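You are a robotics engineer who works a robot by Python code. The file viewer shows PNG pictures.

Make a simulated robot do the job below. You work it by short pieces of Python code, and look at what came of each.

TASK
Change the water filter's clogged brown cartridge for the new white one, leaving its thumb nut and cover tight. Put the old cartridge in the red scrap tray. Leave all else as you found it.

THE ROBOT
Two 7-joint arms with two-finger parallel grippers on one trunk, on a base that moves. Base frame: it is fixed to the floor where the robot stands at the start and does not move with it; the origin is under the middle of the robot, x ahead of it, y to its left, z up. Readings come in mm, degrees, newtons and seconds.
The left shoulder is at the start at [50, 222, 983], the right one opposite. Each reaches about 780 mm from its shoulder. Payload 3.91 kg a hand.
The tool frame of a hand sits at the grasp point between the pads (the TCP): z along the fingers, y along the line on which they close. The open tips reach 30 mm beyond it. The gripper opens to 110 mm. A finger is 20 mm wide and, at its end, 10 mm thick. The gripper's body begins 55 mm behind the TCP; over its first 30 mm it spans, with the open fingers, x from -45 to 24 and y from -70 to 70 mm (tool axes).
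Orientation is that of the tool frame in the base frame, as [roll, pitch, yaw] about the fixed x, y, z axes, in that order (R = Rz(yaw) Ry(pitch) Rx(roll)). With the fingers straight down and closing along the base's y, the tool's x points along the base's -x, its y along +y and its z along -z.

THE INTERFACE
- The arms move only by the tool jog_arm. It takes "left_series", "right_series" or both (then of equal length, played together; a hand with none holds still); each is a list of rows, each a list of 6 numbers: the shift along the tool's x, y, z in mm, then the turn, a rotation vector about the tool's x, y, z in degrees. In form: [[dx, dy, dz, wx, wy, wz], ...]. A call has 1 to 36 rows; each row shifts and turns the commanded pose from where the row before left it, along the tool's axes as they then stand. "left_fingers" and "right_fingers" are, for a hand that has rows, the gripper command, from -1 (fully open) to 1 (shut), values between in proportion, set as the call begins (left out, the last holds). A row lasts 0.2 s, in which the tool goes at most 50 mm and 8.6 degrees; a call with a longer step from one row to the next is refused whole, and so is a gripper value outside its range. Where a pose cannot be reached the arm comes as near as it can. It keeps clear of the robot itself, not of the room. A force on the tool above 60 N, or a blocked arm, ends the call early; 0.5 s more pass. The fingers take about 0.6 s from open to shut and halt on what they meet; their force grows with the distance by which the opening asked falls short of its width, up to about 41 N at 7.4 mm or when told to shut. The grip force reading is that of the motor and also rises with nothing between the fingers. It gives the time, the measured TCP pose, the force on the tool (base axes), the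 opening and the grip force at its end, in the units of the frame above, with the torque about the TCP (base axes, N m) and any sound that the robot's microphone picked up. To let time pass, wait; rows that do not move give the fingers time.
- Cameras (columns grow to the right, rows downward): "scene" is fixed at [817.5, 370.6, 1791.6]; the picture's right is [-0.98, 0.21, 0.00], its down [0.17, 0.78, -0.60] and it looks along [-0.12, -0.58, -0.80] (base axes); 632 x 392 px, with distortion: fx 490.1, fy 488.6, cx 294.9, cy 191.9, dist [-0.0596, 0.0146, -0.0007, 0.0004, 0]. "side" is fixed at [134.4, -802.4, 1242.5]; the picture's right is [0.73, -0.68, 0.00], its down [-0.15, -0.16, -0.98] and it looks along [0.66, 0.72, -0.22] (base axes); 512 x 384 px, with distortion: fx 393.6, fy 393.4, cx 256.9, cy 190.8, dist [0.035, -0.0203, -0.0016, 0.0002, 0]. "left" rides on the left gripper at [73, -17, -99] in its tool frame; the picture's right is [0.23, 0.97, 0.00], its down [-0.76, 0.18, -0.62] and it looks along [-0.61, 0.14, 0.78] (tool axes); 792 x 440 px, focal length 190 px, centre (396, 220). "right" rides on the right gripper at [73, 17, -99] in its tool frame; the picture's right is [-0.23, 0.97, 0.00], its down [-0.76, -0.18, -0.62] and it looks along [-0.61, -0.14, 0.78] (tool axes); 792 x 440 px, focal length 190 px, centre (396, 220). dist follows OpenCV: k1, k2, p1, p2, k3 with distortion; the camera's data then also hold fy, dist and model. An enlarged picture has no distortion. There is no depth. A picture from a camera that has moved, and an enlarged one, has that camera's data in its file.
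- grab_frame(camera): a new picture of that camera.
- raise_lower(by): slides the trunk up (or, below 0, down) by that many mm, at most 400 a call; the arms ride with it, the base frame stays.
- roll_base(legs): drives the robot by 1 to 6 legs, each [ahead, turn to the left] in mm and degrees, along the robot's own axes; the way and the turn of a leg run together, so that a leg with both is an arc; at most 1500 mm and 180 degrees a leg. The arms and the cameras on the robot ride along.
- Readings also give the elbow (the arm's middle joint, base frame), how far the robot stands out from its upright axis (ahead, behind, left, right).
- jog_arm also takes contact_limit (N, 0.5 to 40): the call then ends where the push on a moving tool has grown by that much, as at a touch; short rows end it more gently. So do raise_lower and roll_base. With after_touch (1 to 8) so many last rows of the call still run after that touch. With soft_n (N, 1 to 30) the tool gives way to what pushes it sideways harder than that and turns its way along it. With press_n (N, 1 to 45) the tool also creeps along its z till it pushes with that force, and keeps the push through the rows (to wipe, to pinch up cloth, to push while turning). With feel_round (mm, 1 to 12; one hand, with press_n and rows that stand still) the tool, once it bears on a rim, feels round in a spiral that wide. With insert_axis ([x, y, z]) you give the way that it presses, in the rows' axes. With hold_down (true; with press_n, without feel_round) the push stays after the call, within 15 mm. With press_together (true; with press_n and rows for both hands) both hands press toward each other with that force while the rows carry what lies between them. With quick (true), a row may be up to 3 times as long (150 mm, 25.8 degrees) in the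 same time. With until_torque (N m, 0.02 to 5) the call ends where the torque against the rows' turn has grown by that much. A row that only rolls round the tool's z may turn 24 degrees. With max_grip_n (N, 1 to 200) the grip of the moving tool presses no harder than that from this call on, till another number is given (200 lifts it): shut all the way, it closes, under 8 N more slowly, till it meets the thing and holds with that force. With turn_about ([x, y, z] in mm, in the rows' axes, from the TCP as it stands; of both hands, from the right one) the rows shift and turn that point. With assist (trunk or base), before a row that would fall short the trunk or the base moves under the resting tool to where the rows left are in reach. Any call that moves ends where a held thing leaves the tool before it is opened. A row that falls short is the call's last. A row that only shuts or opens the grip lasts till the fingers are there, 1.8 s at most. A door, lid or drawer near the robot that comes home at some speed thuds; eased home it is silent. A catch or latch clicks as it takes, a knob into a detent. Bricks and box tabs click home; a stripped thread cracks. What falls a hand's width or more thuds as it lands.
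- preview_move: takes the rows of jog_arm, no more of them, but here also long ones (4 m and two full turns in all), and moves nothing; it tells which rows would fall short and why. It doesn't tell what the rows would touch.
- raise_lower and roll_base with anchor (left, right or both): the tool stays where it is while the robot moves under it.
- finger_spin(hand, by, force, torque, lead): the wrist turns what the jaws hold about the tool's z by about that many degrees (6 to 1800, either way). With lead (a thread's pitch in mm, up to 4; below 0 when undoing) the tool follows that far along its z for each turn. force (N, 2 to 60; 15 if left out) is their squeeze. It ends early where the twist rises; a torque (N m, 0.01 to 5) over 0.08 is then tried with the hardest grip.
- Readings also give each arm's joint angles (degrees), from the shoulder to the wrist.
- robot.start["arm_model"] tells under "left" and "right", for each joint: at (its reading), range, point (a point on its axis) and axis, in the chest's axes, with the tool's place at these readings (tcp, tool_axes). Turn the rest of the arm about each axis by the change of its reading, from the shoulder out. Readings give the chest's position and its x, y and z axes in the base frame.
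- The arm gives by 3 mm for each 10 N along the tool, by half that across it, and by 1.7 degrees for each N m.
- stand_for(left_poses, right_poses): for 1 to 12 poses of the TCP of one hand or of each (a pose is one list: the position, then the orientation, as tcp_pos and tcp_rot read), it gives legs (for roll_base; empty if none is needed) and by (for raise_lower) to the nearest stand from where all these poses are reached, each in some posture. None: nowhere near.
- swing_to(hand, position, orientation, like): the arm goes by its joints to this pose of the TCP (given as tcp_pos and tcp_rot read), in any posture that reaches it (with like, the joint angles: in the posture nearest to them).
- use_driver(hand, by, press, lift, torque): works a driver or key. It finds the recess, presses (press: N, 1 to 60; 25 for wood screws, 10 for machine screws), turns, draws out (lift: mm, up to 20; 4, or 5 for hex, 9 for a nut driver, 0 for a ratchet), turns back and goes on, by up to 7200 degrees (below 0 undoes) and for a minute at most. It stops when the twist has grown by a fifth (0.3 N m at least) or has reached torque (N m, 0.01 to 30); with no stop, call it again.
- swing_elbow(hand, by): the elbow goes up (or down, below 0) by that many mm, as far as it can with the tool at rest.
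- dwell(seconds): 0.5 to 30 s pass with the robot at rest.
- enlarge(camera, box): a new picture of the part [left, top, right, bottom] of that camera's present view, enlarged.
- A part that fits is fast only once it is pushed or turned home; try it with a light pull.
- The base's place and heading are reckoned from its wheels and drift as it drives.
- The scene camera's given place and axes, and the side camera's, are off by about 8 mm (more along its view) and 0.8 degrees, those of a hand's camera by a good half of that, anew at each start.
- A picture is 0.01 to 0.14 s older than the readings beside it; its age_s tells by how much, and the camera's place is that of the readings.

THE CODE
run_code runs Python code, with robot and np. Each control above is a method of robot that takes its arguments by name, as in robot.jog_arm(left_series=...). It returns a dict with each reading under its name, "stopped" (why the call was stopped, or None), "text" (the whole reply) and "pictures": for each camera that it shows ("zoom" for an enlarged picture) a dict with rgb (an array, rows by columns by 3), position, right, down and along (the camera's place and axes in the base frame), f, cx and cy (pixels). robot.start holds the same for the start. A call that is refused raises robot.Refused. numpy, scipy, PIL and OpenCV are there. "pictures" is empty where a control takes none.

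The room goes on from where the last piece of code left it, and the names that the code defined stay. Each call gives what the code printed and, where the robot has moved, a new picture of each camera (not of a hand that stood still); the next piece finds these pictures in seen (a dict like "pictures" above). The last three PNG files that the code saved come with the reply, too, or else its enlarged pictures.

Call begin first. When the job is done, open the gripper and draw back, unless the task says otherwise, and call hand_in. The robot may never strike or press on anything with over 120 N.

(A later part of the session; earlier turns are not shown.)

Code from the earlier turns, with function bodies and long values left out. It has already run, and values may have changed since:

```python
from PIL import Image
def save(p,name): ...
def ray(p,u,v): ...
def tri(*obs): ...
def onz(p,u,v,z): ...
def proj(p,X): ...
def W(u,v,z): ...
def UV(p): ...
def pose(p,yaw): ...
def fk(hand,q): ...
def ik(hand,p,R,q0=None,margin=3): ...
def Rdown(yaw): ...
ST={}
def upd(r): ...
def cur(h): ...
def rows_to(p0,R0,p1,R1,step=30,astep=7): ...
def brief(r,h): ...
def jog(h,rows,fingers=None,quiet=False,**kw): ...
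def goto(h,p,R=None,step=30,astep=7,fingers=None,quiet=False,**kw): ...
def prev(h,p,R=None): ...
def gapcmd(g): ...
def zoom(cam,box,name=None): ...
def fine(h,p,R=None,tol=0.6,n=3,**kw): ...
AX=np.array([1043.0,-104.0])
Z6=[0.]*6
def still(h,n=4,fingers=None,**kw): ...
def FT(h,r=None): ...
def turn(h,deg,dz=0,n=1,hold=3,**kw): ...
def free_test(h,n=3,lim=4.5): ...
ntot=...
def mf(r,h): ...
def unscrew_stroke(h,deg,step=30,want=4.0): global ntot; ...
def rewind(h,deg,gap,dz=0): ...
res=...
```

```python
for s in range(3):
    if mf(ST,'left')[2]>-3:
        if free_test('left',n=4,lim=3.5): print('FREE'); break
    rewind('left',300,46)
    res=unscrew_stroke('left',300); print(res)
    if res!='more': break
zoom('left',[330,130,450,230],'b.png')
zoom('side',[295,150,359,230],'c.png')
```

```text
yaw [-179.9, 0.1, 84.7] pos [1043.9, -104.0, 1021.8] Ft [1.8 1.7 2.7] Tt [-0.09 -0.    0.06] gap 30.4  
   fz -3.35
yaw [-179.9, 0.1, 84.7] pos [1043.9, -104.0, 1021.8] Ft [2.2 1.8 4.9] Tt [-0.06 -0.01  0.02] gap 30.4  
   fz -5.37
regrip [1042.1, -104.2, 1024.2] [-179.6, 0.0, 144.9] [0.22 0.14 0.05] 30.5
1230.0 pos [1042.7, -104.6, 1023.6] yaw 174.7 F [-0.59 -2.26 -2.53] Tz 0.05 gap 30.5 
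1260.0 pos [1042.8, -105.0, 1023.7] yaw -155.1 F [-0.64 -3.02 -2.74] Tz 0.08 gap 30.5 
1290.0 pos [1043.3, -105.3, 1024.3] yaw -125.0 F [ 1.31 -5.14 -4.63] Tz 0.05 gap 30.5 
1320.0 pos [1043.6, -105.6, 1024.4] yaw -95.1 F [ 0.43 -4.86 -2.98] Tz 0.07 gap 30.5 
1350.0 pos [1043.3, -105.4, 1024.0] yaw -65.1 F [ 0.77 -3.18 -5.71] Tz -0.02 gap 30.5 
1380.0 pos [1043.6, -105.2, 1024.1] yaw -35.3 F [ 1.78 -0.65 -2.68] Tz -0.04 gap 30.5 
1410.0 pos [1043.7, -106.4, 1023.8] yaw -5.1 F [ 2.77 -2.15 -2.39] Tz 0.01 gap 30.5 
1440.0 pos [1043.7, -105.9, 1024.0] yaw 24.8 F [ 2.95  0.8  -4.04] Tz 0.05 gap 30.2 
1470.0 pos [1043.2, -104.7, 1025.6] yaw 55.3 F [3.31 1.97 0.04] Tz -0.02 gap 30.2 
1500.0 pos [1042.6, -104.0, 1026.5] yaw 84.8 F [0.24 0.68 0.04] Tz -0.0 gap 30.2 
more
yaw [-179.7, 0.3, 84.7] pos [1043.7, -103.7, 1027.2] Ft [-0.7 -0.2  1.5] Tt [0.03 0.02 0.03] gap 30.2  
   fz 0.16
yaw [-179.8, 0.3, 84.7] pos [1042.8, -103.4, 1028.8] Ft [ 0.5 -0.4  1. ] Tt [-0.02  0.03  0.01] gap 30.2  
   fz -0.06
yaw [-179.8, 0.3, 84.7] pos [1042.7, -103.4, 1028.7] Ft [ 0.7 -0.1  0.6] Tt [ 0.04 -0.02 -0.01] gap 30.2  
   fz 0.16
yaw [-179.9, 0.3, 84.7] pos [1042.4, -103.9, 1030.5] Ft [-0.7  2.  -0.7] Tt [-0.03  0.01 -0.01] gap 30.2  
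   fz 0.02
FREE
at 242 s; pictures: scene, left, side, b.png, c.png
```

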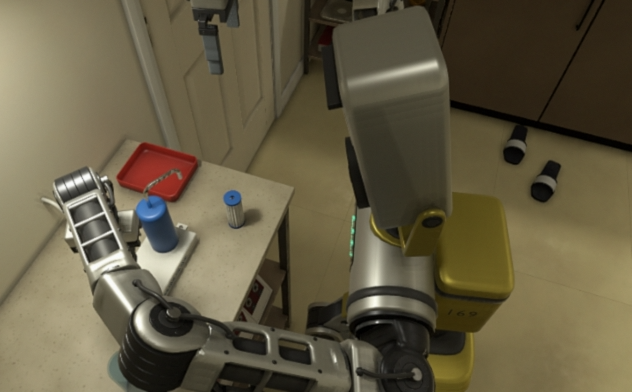

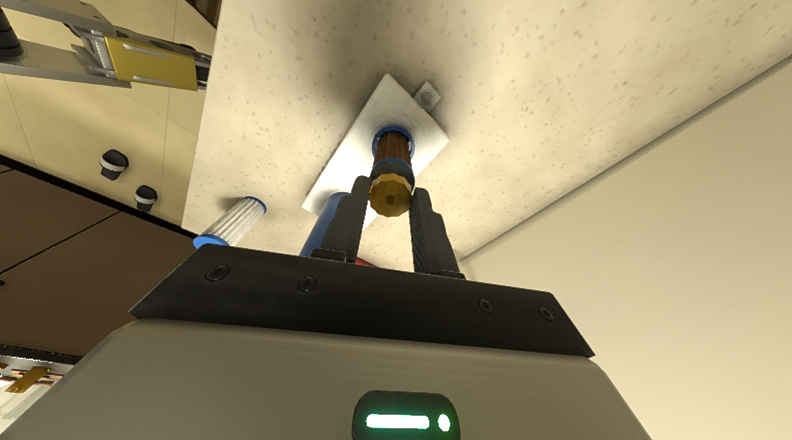

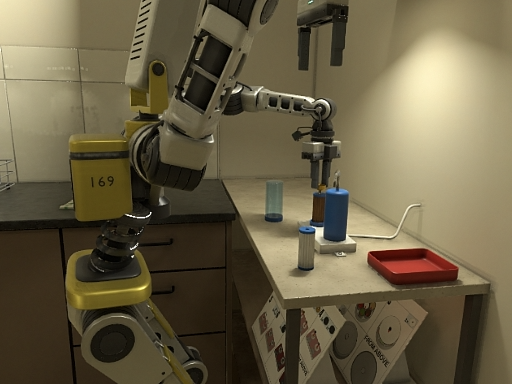

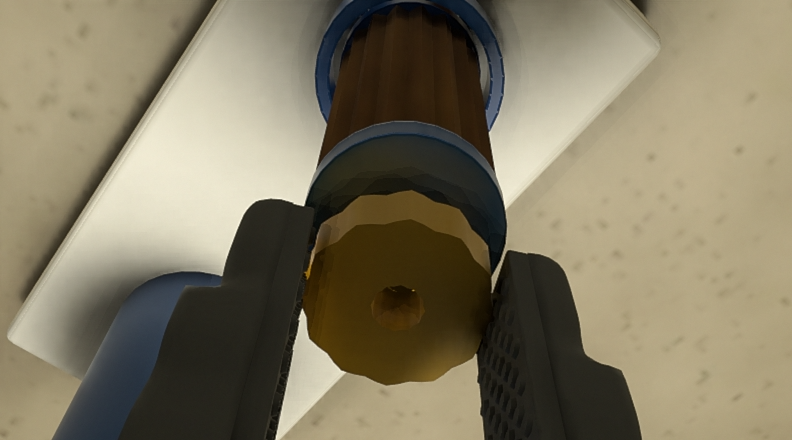

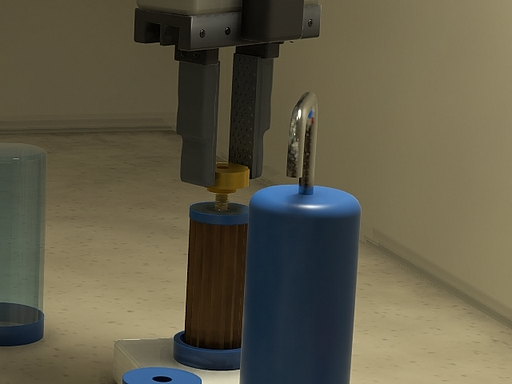

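```python
NUT_FREE=dict(pos=cur('left')[0].copy(),rot=list(ST['left_tcp_rot']),q=list(ST['left_joint angles']))
NREF0=(zoom('left',[330,130,450,230]),zoom('side',[295,150,359,230]),zoom('scene',[95,235,175,315]),cur('left'))
r=jog('left',[[0,0,-1,0,0,0]]*6+[Z6]*2,contact_limit=5)
NREF1=(zoom('left',[330,130,450,230],'a.png'),zoom('side',[295,150,359,230],'b.png'),cur('left'))
r=jog('left',[[0,0,-10,0,0,0]]*7+[Z6])
print(NUT_FREE)
prev('left',[1010,170,1110])
r=goto('left',[1010,170,1110],step=25)
zoom('scene',[95,235,175,315],'c.png')
```

```text
left pos [1041.9, -103.8, 1036.6] rot [-179.8, 0.4, 84.7] F [-0.1, -0.7, -0.2] T [0.02, 0.0, -0.01] gap 30.2 gf 41.4 stopped None
    ["left joints allow a turn about the tool's z of: [330.0, -20.0]"]
left pos [1042.1, -103.4, 1108.7] rot [-179.8, 0.4, 84.8] F [0.6, 0.6, -0.5] T [-0.01, 0.04, 0.02] gap 30.2 gf 41.4 stopped None
    ["left joints allow a turn about the tool's z of: [330.0, -30.0]"]
{'pos': array([1042.4, -103.9, 1030.5]), 'rot': [-179.9, 0.3, 84.7], 'q': [114.8, 7.7, -114.6, 66.2, -58.7, 82.2, 155.1]}
every row is in reach
left pos [1012.9, 169.8, 1106.9] rot [-179.8, 0.4, 84.7] F [0.1, -0.2, 0.0] T [0.02, 0.04, 0.01] gap 30.2 gf 41.1 stopped None
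    ["left joints allow a turn about the tool's z of: [320.0, -30.0]"]
at 249 s; pictures: scene, left, side, a.png, b.png, c.png
```

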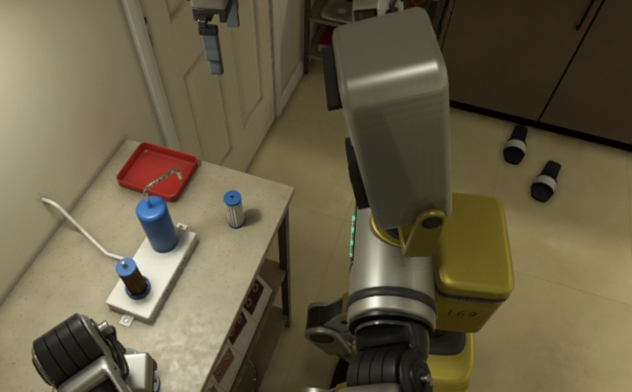

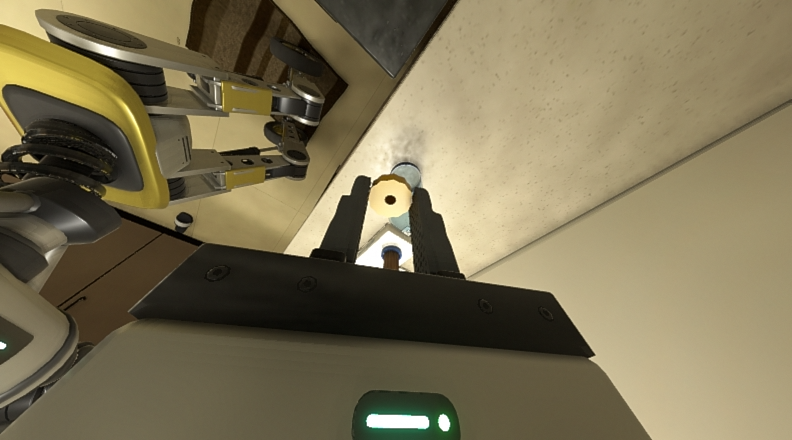

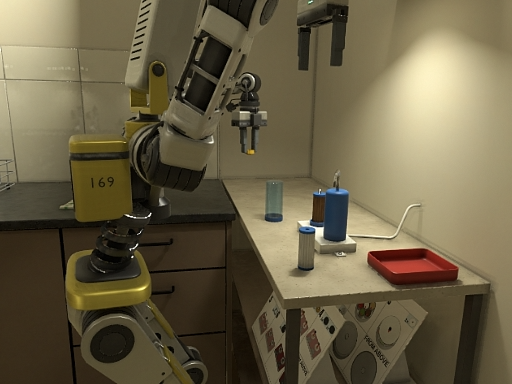

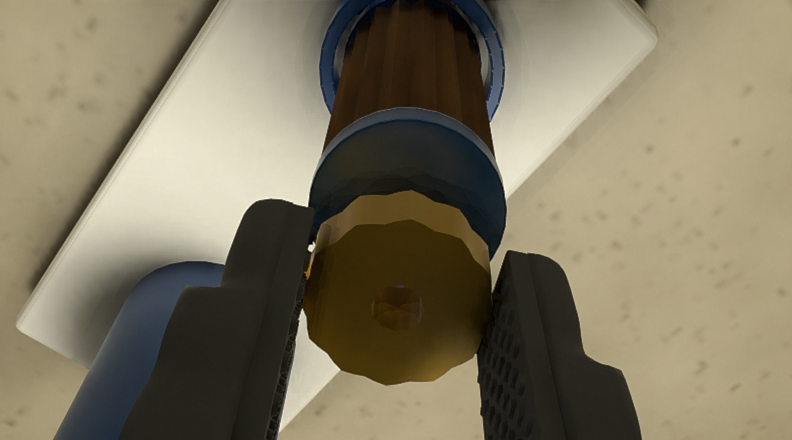

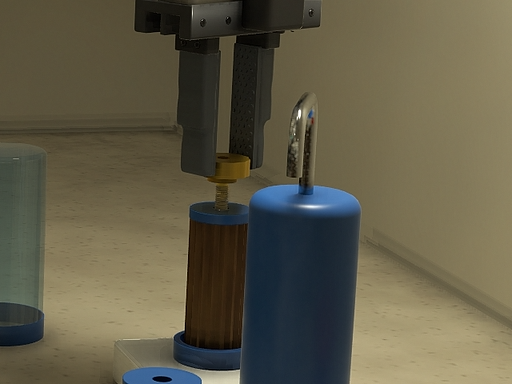

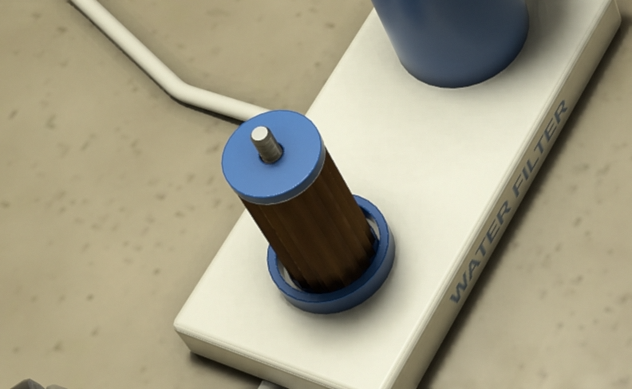

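```python
upd(robot.dwell(seconds=0.5))
prev('right',[AX[0],AX[1],1160],Rdown(-20))
r=goto('right',[AX[0]-60,AX[1]-40,1200],Rdown(-20),step=30,fingers=gapcmd(64))
r=goto('right',[AX[0],AX[1],1140],Rdown(-20),step=25)
r=goto('right',[AX[0],AX[1],1060],Rdown(-20),step=20)
r=still('right',3); print(ST['right_joint angles'],ST['right_elbow'],ST['chest position'],ST['left_tcp_pos'])
zoom('right',[340,110,460,210],'a.png')
```

```text
every row is in reach
right pos [983.5, -146.5, 1200.9] rot [179.9, 0.0, 160.2] F [0.1, 1.1, 0.4] T [-0.04, 0.05, 0.02] gap 64.2 gf 0.0 stopped None
    ["right joints allow a turn about the tool's z of: [320.0, -40.0]"]
right pos [1042.6, -102.2, 1140.2] rot [179.9, 0.0, 160.0] F [-0.1, -0.9, 0.1] T [0.0, -0.01, 0.0] gap 64.2 gf 0.0 stopped None
    ["right joints allow a turn about the tool's z of: [310.0, -30.0]"]
right pos [1041.8, -104.6, 1058.0] rot [180.0, 0.1, 160.1] F [0.6, 0.0, 0.5] T [0.0, -0.02, 0.01] gap 64.2 gf 0.1 stopped None
    ["right joints allow a turn about the tool's z of: [310.0, -40.0]"]
right pos [1042.0, -104.7, 1057.9] rot [-180.0, 0.1, 160.1] F [0.3, -0.2, -1.2] T [0.0, -0.02, 0.0] gap 64.2 gf 0.1 stopped None
    ["right joints allow a turn about the tool's z of: [310.0, -40.0]"]
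[119.3, -6.8, -123.0, 51.6, -44.7, 83.8, -132.5] [782.5, -224.6, 1263.0] [543.4, 38.2, 1129.7] [1012.6, 169.5, 1107.2]
at 255 s; pictures: scene, right, side, a.png
```

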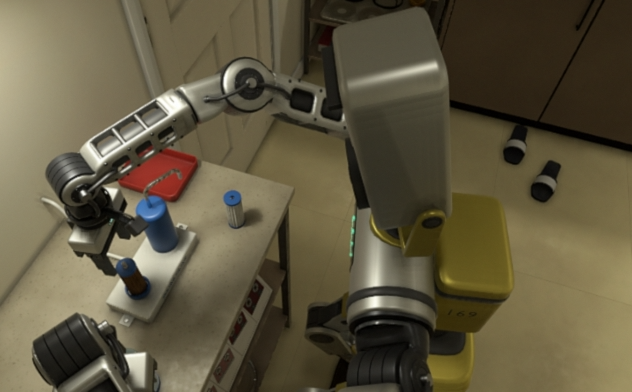

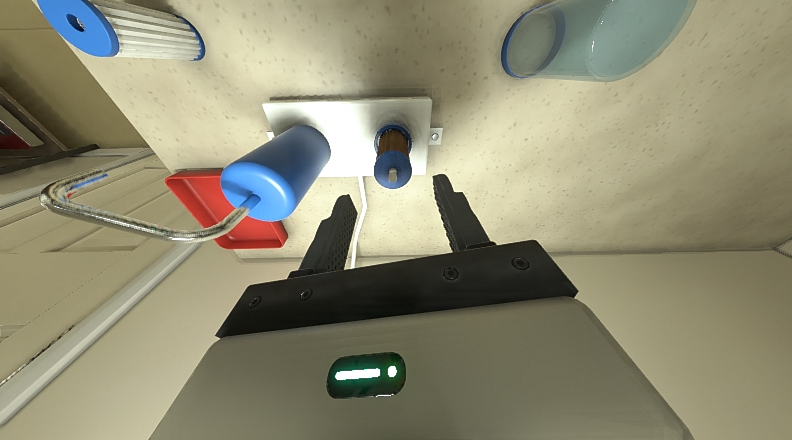

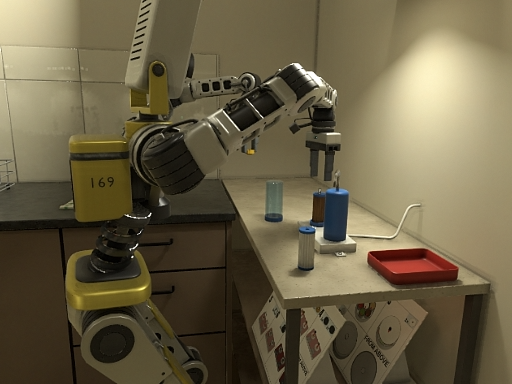

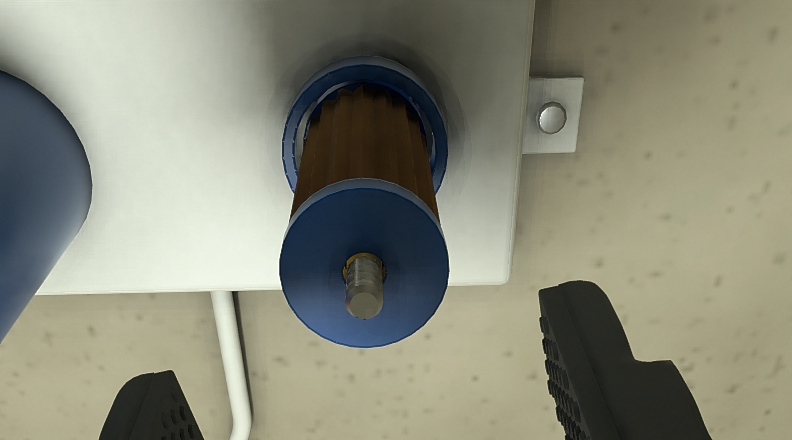

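```python
rv=[(zoom('right',[340,110,460,210]),cur('right'))]
for k in range(3):
    r=jog('right',[[0,0,0,0,0,15]]*6+[Z6]*2)
    rv.append((zoom('right',[340,110,460,210]),cur('right')))
r=jog('right',[[0,0,0,0,0,-18]]*15+[Z6]*2)
rv.append((zoom('right',[340,110,460,210]),cur('right')))
ims=[v[0]['rgb'][:,176:616] for v in rv]
Image.fromarray(np.vstack([np.hstack(ims[:3]),np.hstack(ims[3:]+[ims[0]*0])])).save('a.png')
```

```text
right pos [1044.4, -104.0, 1059.1] rot [-179.9, 0.1, 69.6] F [-0.2, 0.3, 0.8] T [0.0, -0.01, -0.01] gap 64.2 gf 0.0 stopped None
    ["right joints allow a turn about the tool's z of: [220.0, -130.0]"]
right pos [1044.0, -105.3, 1058.1] rot [179.7, 0.0, -20.4] F [0.1, -0.4, 0.1] T [-0.03, -0.02, 0.0] gap 64.2 gf 0.0 stopped None
    ["right joints allow a turn about the tool's z of: [130.0, -220.0]"]
right pos [1043.0, -105.0, 1058.9] rot [179.9, 0.0, -110.4] F [-0.9, 0.2, 0.8] T [-0.02, -0.01, 0.0] gap 64.2 gf 0.2 stopped None
    ["right joints allow a turn about the tool's z of: [40.0, -310.0]"]
right pos [1043.9, -104.8, 1058.0] rot [-179.7, 0.0, 160.0] F [0.3, -0.7, -0.5] T [0.02, 0.0, -0.01] gap 64.2 gf 0.0 stopped None
    ["right joints allow a turn about the tool's z of: [310.0, -40.0]"]
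at 264 s; pictures: scene, side, a.png
```

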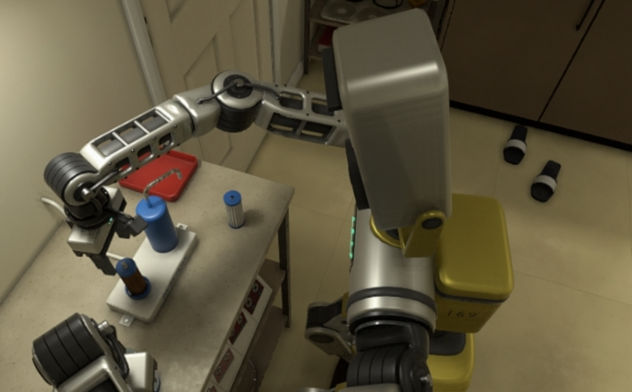

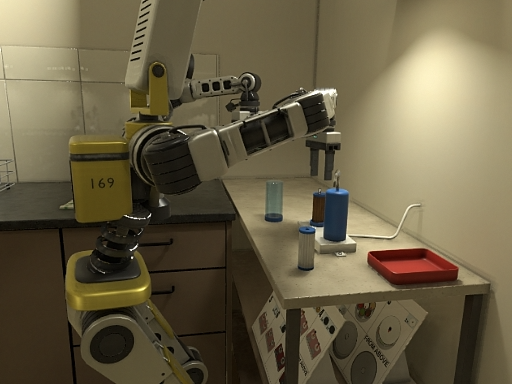

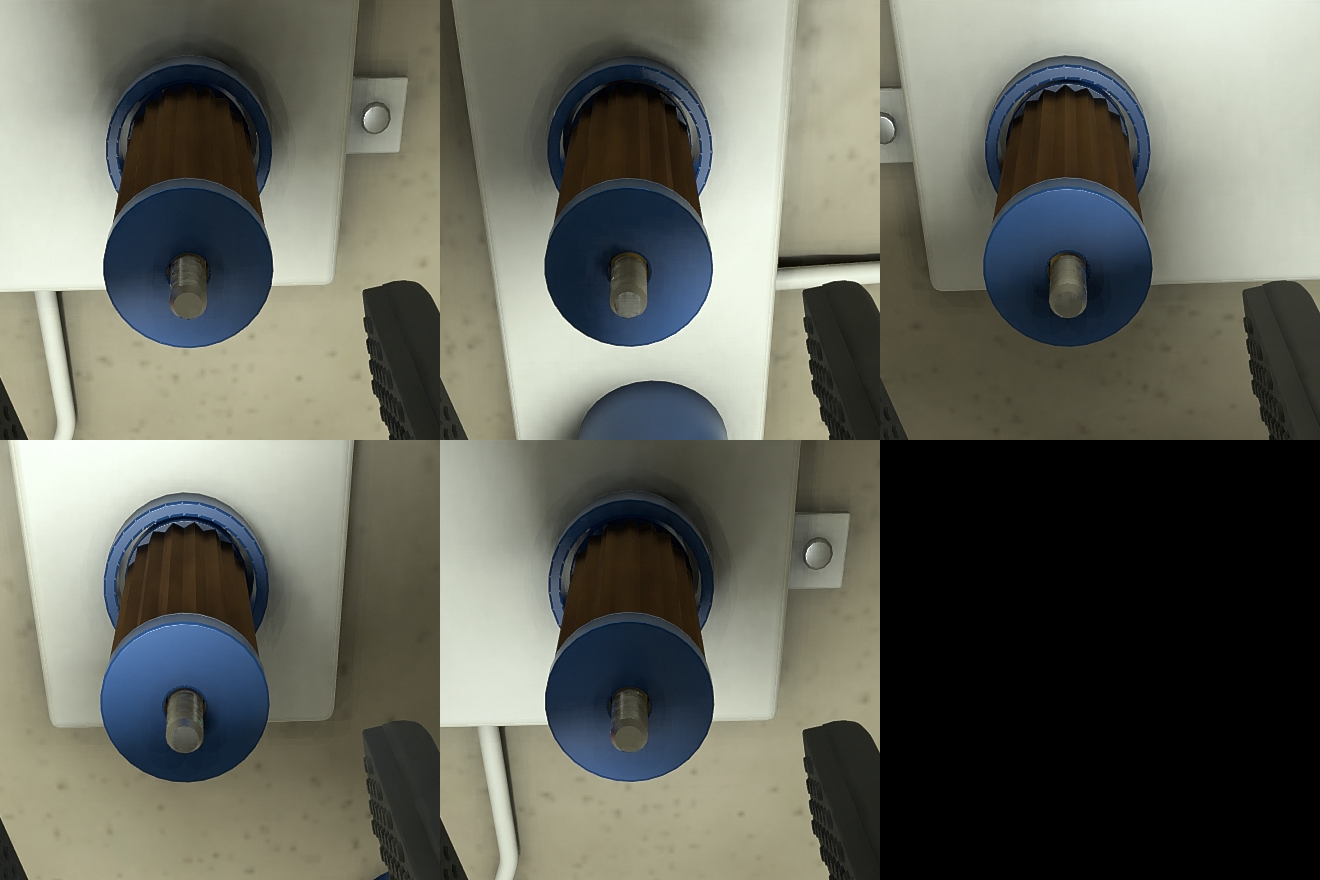

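```python
print(ST['right_elbow'],ST['right_joint angles'])
r=upd(robot.swing_elbow(hand='right',by=float(1265-ST['right_elbow'][2]))); brief(r,'right'); print(ST['right_elbow'],ST['right_joint angles'])
AXR=np.array([1043.3,-104.7])
r=goto('right',[AXR[0],AXR[1],1030],Rdown(-20),step=10,fingers=gapcmd(60))
RV1=(zoom('right',[340,120,460,220]),cur('right')); print(ST['right_elbow'])
r=jog('right',[[0,0,5,0,0,0]]*10+[Z6]*2,contact_limit=5); print(ST['right_elbow'])
RV2=(zoom('right',[320,130,480,270],'a.png'),cur('right'))
zoom('side',[285,140,375,250],'b.png')
```

```text
[795.0, -249.1, 1213.9] [107.4, -2.8, -96.1, 50.9, -72.3, 95.8, -125.7]
right pos [1044.0, -104.3, 1060.0] rot [-179.9, 0.2, 159.9] F [0.3, 0.0, 0.3] T [0.01, -0.01, -0.03] gap 64.2 gf 0.1 stopped None
[780.8, -226.1, 1264.3] [118.8, -6.7, -121.6, 51.2, -46.3, 84.7, -131.9]
right pos [1043.9, -104.6, 1027.9] rot [-179.9, 0.1, 159.9] F [-0.8, -0.2, -0.4] T [0.03, 0.0, 0.01] gap 60.2 gf 0.0 stopped None
    ["right joints allow a turn about the tool's z of: [310.0, -40.0]"]
[784.7, -231.0, 1251.2]
right pos [1041.6, -105.9, 980.0] rot [-179.9, 0.1, 159.9] F [-0.6, 0.0, 0.4] T [-0.01, 0.04, -0.01] gap 60.2 gf 0.1 stopped None
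    ["right joints allow a turn about the tool's z of: [310.0, -40.0]"]
[792.2, -235.1, 1234.1]
at 269 s; pictures: scene, right, side, a.png, b.png
```

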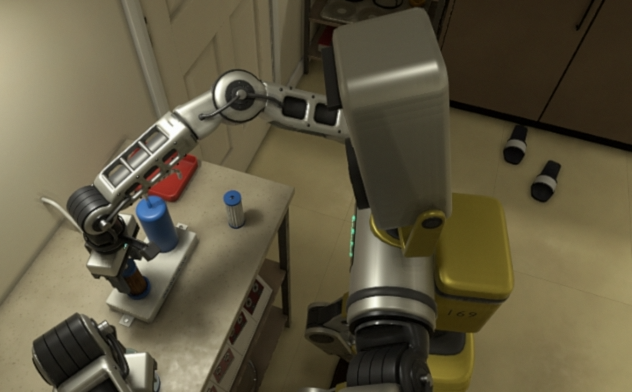

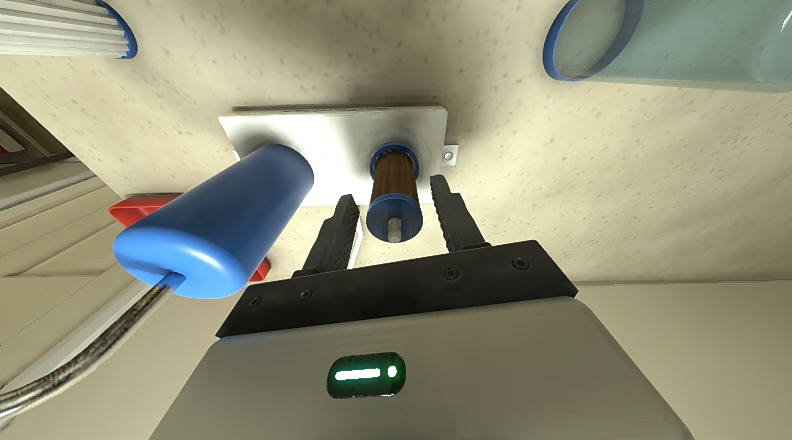

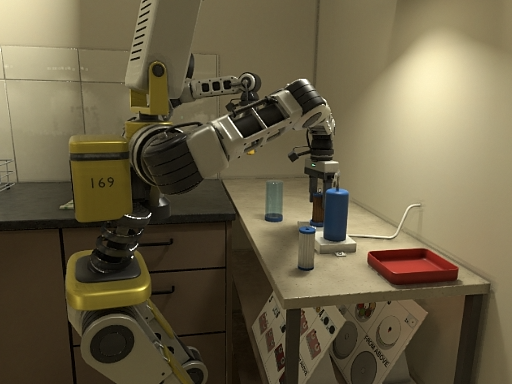

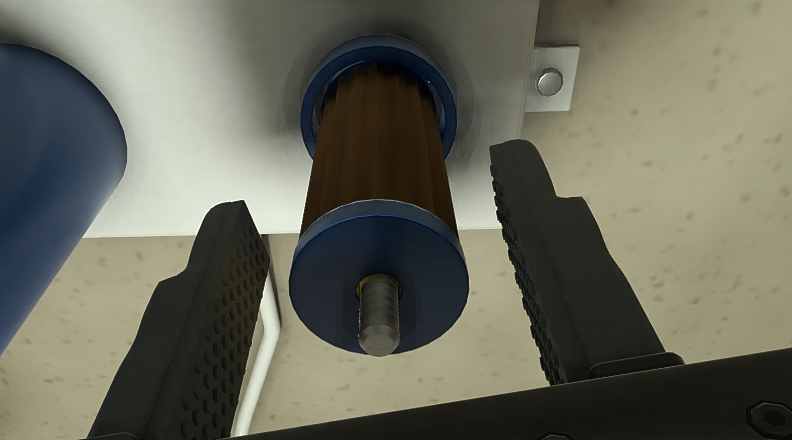

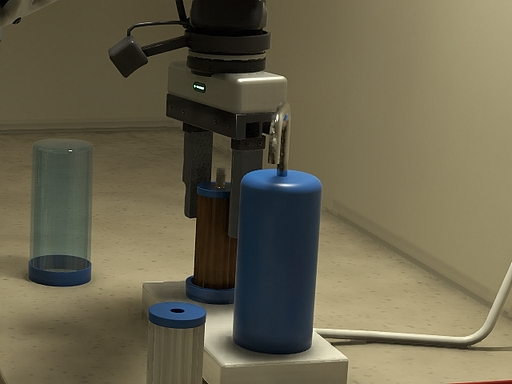

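```python
r=still('right',9,fingers=1,max_grip_n=20); print(mf(r,'right'))
OG=(zoom('right',[320,130,480,270],'a.png'),cur('right'))
r=jog('right',[[0,0,-2,0,0,0]]*6+[Z6]*3,contact_limit=10); print(mf(r,'right'))
if not r['stopped']:
    r=jog('right',[[0,0,-5,0,0,0]]*12+[Z6]*3,contact_limit=8); print(mf(r,'right'))
zoom('side',[285,120,375,250],'b.png')
```

```text
right pos [1041.4, -104.5, 978.4] rot [-179.9, 0.1, 159.9] F [-0.1, 1.0, 0.3] T [-0.01, 0.0, 0.0] gap 36.3 gf 19.2 stopped None
    ["right joints allow a turn about the tool's z of: [310.0, -40.0]"]
[ 0.28  0.1  -0.13]
right pos [1042.2, -104.7, 990.1] rot [-179.9, 0.1, 159.9] F [-0.5, 0.4, -0.9] T [-0.01, -0.04, 0.01] gap 36.3 gf 20.1 stopped None
    ["right joints allow a turn about the tool's z of: [310.0, -40.0]"]
[ 0.41  0.52 -0.42]
right pos [1042.8, -104.0, 1049.4] rot [-179.9, 0.1, 159.9] F [0.3, 0.0, 0.6] T [-0.01, -0.02, 0.01] gap 36.3 gf 19.7 stopped None
    ["right joints allow a turn about the tool's z of: [310.0, -40.0]"]
[ 0.06 -0.1  -0.59]
at 277 s; pictures: scene, right, side, a.png, b.png
```

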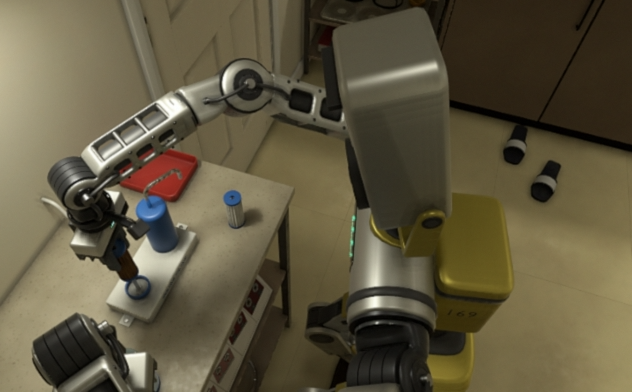

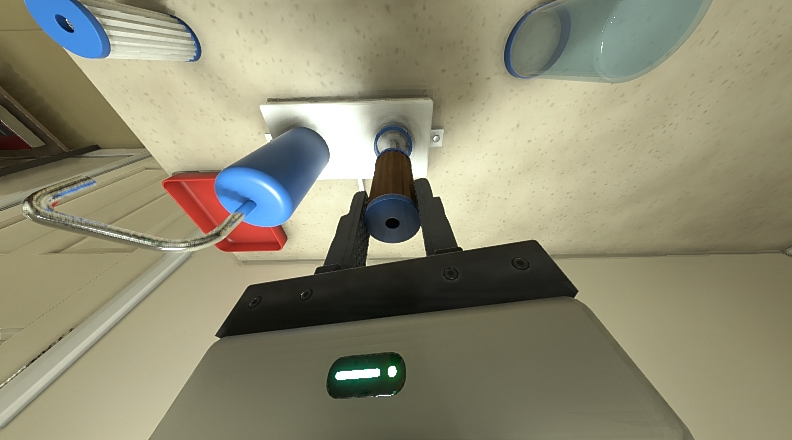

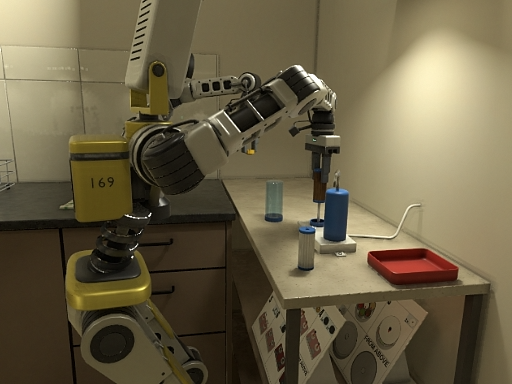

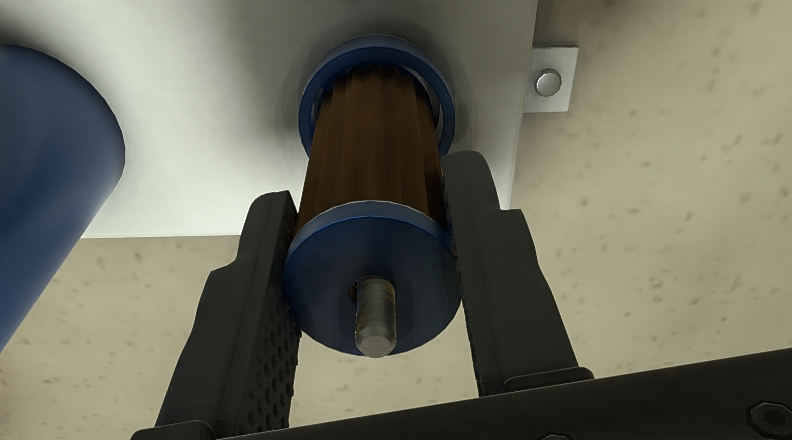

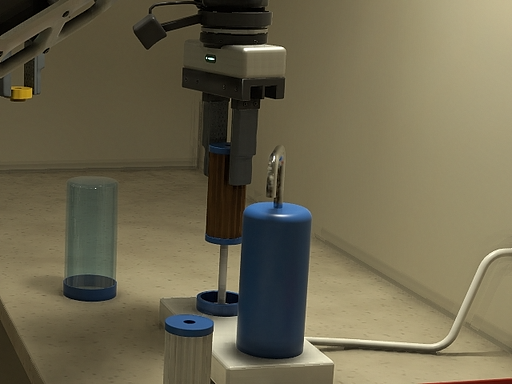

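```python
r=jog('right',[[0,0,-5,0,0,0]]*9+[Z6]*3,contact_limit=8); print(mf(r,'right'))
OREF=(zoom('right',[340,110,460,210],'a.png'),zoom('side',[295,150,359,230],'b.png'),zoom('scene',[95,225,175,305],'c.png'),cur('right'))
r=jog('right',[[0,0,-15,0,0,0]]*7+[Z6])
```

```text
right pos [1041.9, -102.7, 1094.6] rot [-179.9, 0.1, 159.9] F [-0.5, 0.5, -0.5] T [-0.01, -0.01, 0.01] gap 36.3 gf 19.7 stopped None
    ["right joints allow a turn about the tool's z of: [310.0, -40.0]"]
[ 0.16  0.31 -0.88]
right pos [1043.6, -104.2, 1184.3] rot [-179.6, 0.0, 160.0] F [1.2, -0.2, -0.8] T [-0.01, 0.0, 0.01] gap 36.3 gf 20.0 stopped None
    ['right hand out of reach, approached as far as the arm can: row 7 (row 7: joint 2 at its end (1 is at the shoulder); short by 15.0 mm and 0.0 degrees)', "right joints allow a turn about the tool's z of: [0.0, -20.0]"]
at 281 s; pictures: scene, right, side, a.png, b.png, c.png
```

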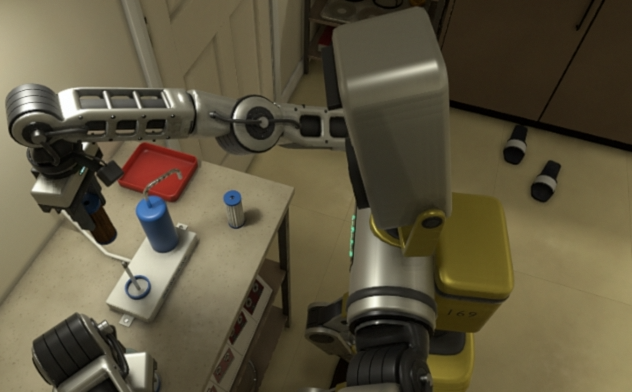

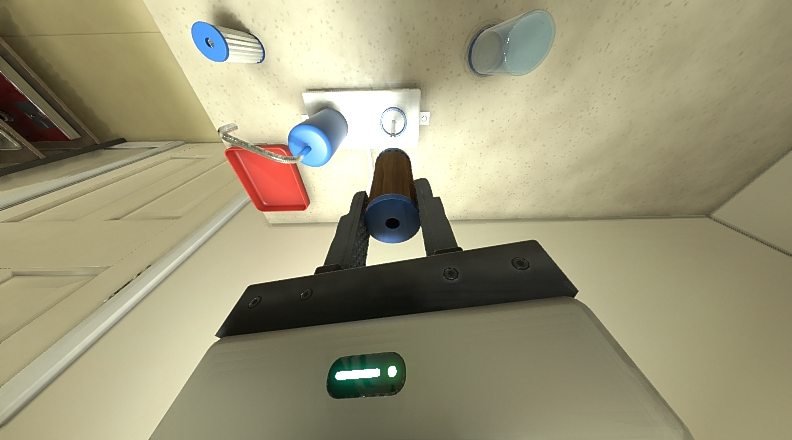

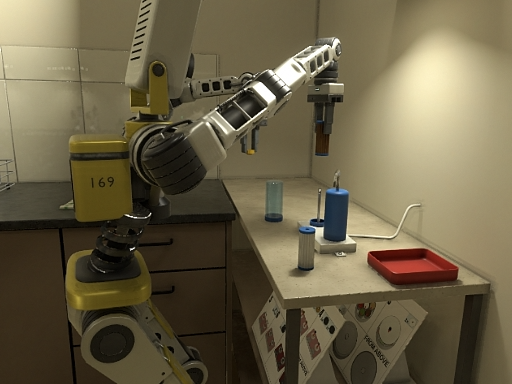

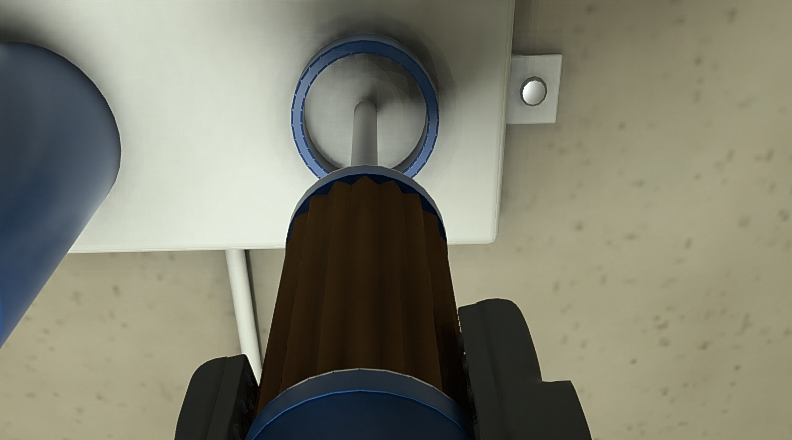

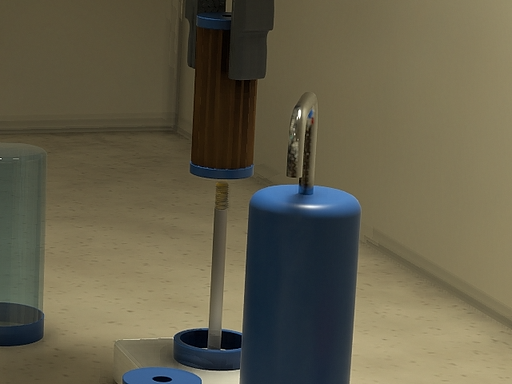

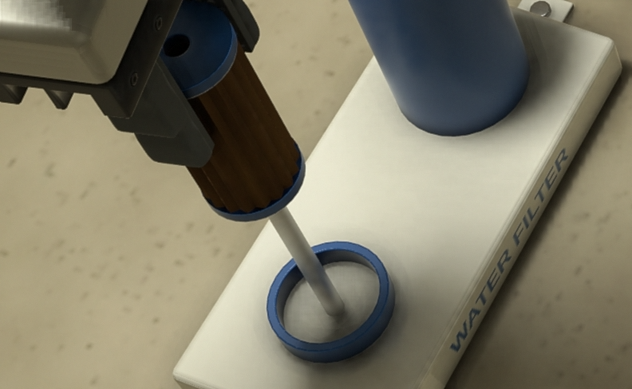

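```python
Rr=seen['right']; Sx=seen['scene']; D=seen['side']
for n,(u,v) in dict(a=(225,149),b=(288,144),c=(310,208),d=(259,211)).items():
    print(n,onz(Rr,u,v,888),UV(onz(Rr,u,v,888)))
for n,(u,v) in dict(tray1=(142,143),tray2=(199,159),tray3=(177,201),tray4=(117,180)).items():
    print(n,onz(Sx,u,v,888))
print('new',tri((Rr,210.5,44),(RV1[0],0,0))[0] if False else onz(Rr,210.5,44,955))
TR=np.array([985.,-430.])
prev('right',[1030,-260,1184],Rdown(-20))
prev('right',[TR[0],TR[1],1150],Rdown(-20))
```

```text
a [ 894.3 -430.5  888. ] [986.5 108.8 888. ]
b [ 959.  -312.7  888. ] [979. 243. 888.]
c [1091.3 -399.   888. ] [1136.9  239.9  888. ]
d [1025.9 -517.3  888. ] [1144.1  104.9  888. ]
tray1 [1020.6 -516.2  888. ]
tray2 [ 885.2 -433.3  888. ]
tray3 [ 946.  -317.7  888. ]
tray4 [1081.7 -408.7  888. ]
new [ 828.6 -248.9  955. ]
every row is in reach
every row is in reach
at 281 s; pictures: scene, side
```

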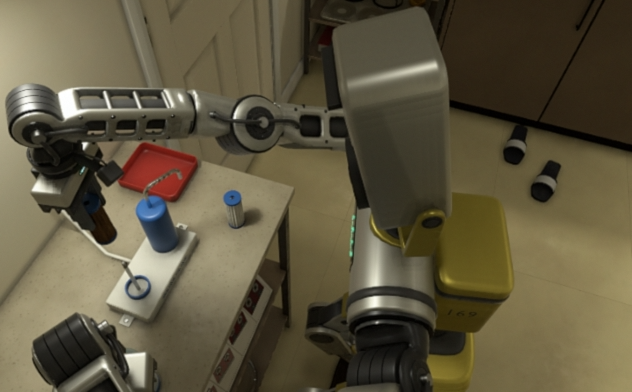

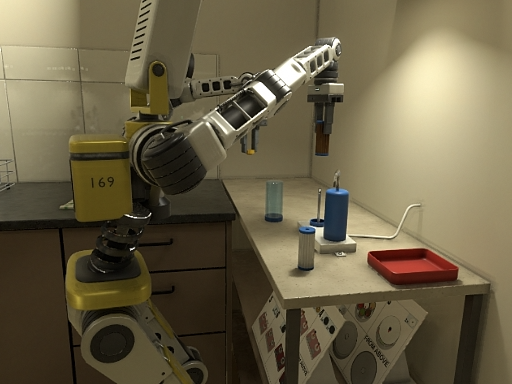

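```python
TR=np.array([985.,-418.])
r=goto('right',[1035,-260,1182],Rdown(-20),step=22)
r=goto('right',[1010,-380,1175],Rdown(-20),step=22)
r=goto('right',[TR[0],TR[1],1140],Rdown(-20),step=22)
prev('right',[TR[0],TR[1],945],Rdown(-20))
r=goto('right',[TR[0],TR[1],990],Rdown(-20),step=20)
print(ST['right_elbow'],ST['right_joint angles'])
```

```text
right pos [1033.3, -259.7, 1182.0] rot [179.7, 0.0, 159.9] F [-0.3, -0.2, -1.5] T [0.01, -0.03, -0.04] gap 36.3 gf 19.7 stopped None
    ["right joints allow a turn about the tool's z of: [330.0, -20.0]"]
right pos [1012.8, -379.8, 1176.4] rot [-179.9, 0.0, 160.1] F [-0.4, 0.6, -0.8] T [0.0, 0.0, -0.01] gap 36.3 gf 20.0 stopped None
    ["right joints allow a turn about the tool's z of: [340.0, 0.0]"]
right pos [984.1, -420.3, 1138.9] rot [-179.8, 0.0, 160.1] F [0.2, -0.1, -0.5] T [-0.01, 0.04, 0.03] gap 36.3 gf 20.3 stopped None
    ["right joints allow a turn about the tool's z of: [340.0, 0.0]"]
every row is in reach
right pos [983.9, -417.7, 991.3] rot [179.7, 0.0, 160.0] F [0.2, 0.0, -0.9] T [-0.02, -0.02, -0.03] gap 36.3 gf 19.2 stopped None
    ["right joints allow a turn about the tool's z of: [330.0, -10.0]"]
[696.0, -411.2, 1208.7] [110.4, 34.5, -119.4, 62.2, -66.5, 83.0, -157.4]
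at 288 s; pictures: scene, right, side
```

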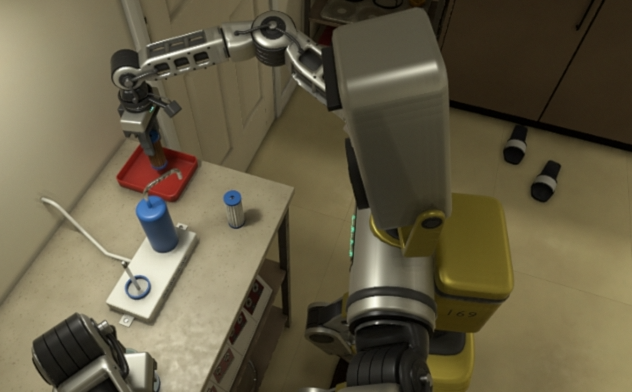

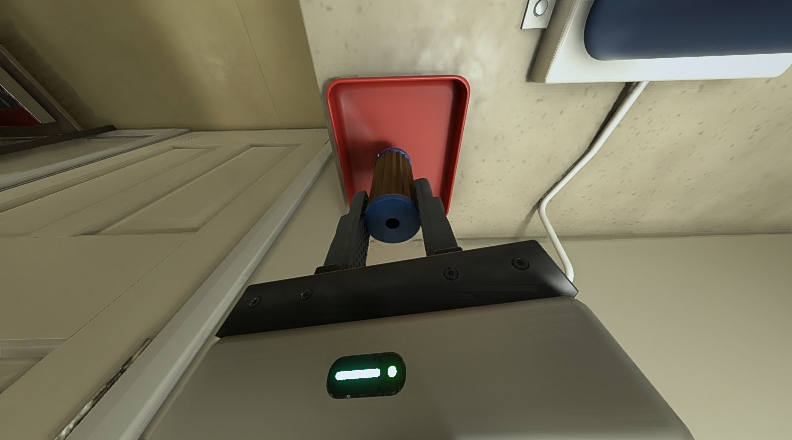

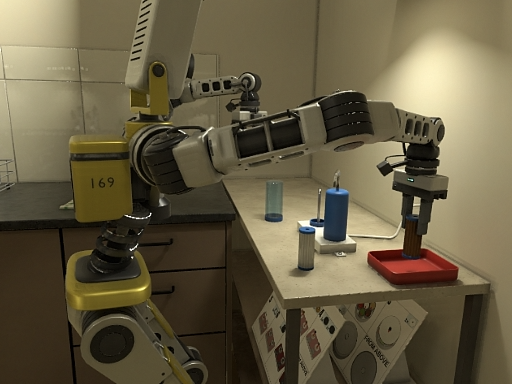

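```python
r=jog('right',[[0,0,5,0,0,0]]*5+[[0,0,1.5,0,0,0]]*20,contact_limit=2.5)
r=still('right',4); print(mf(r,'right'))
if ST['right_tcp_pos'][2]<962 and mf(r,'right')[2]>-0.5:
    r=still('right',5,fingers=gapcmd(62))
    r=jog('right',[[0,0,-10,0,0,0]]*3+[[0,0,-20,0,0,0]]*8+[Z6])
zoom('side',[350,190,470,300],'a.png')
```

```text
right pos [983.7, -417.9, 955.8] rot [179.7, -0.1, 160.0] F [0.1, -0.2, 0.7] T [-0.02, 0.01, -0.02] gap 36.3 gf 19.5 stopped stopped in row 15 (right hand): the force on the tool changed by as much as was asked; the commanded pose now lies on the row's line, as far along as the tool got
    ["right joints allow a turn about the tool's z of: [330.0, -10.0]", "stopped in row 15 (right hand): the force on the tool changed by as much as was asked; the commanded pose now lies on the row's line, as far along as the tool got"]
right pos [984.4, -417.2, 955.1] rot [179.7, -0.1, 160.0] F [-0.3, 0.3, -0.3] T [-0.04, 0.0, -0.03] gap 36.3 gf 19.5 stopped None
    ["right joints allow a turn about the tool's z of: [330.0, -10.0]"]
[ 0.07 -0.55  0.26]
right pos [984.4, -417.2, 955.1] rot [179.7, -0.1, 160.0] F [-1.4, -0.3, 0.2] T [0.0, 0.03, -0.03] gap 62.6 gf 0.0 stopped None
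    ["right joints allow a turn about the tool's z of: [330.0, -10.0]"]
right pos [982.9, -416.8, 1145.2] rot [179.5, -0.1, 159.9] F [0.1, -0.5, 1.1] T [0.01, -0.01, 0.01] gap 62.6 gf 0.0 stopped None
    ["right joints allow a turn about the tool's z of: [340.0, -10.0]"]
at 297 s; pictures: scene, right, side, a.png
```

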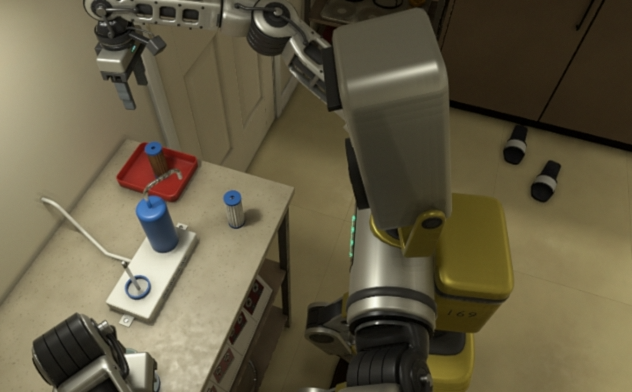

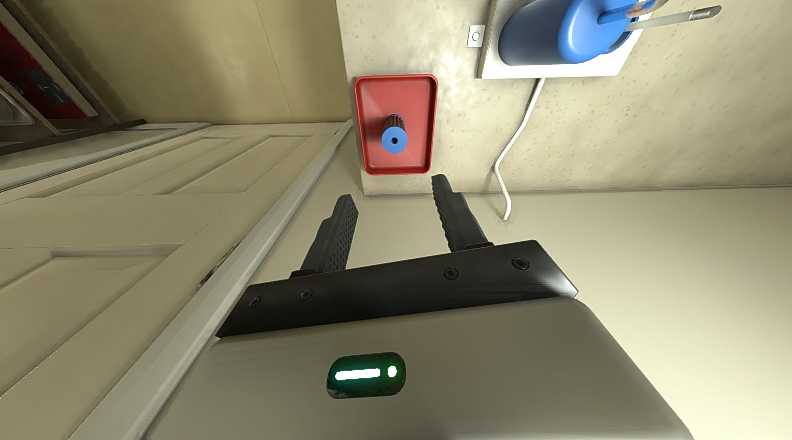

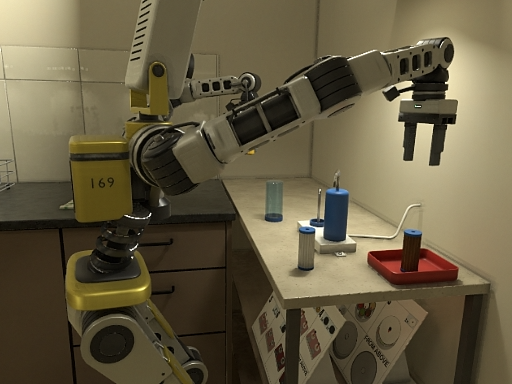

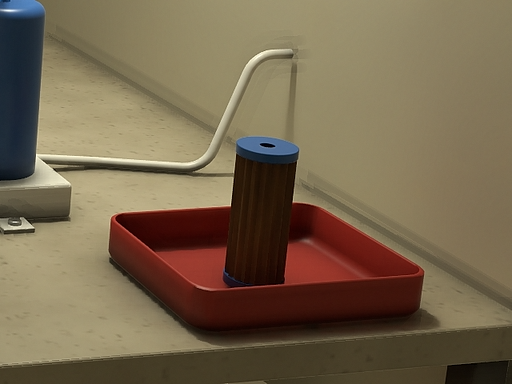

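```python
NC=np.array([825.,-249.])
r=goto('right',[850,-340,1145],Rdown(-20),step=25)
r=goto('right',[NC[0],NC[1],1135],Rdown(-20),step=25)
Ra=robot.grab_frame(camera='right')['pictures']['right']; save(Ra,'b.png')
r=goto('right',[NC[0]-3,NC[1],1032],Rdown(-20),step=15,contact_limit=6)
r=still('right',3)
NV=(zoom('right',[340,110,460,210],'a.png'),cur('right'))
print(ST['right_elbow'],ST['right_joint angles'])
```

```text
right pos [853.7, -344.5, 1143.3] rot [-179.8, 0.0, 159.9] F [0.4, -0.6, -0.6] T [-0.01, 0.04, 0.01] gap 62.6 gf 0.0 stopped None
    ["right joints allow a turn about the tool's z of: [320.0, -40.0]"]
right pos [821.2, -245.8, 1134.6] rot [-179.7, -0.1, 159.9] F [0.4, -0.3, 0.6] T [0.0, 0.03, 0.01] gap 62.6 gf 0.0 stopped None
    ["right joints allow a turn about the tool's z of: [310.0, -60.0]"]
right pos [822.9, -247.8, 1033.9] rot [179.8, -0.2, 160.1] F [-0.5, 0.4, -0.1] T [0.01, 0.04, 0.0] gap 62.6 gf 0.1 stopped None
    ["right joints allow a turn about the tool's z of: [300.0, -60.0]"]
right pos [822.9, -247.7, 1033.9] rot [179.8, -0.2, 160.1] F [-0.6, 0.3, 0.5] T [0.01, 0.03, 0.01] gap 62.6 gf 0.1 stopped None
    ["right joints allow a turn about the tool's z of: [300.0, -60.0]"]
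[612.4, -440.0, 1260.5] [130.4, 47.2, -117.0, 120.4, -64.6, 80.9, -114.6]
at 305 s; pictures: scene, right, side, b.png, a.png
```

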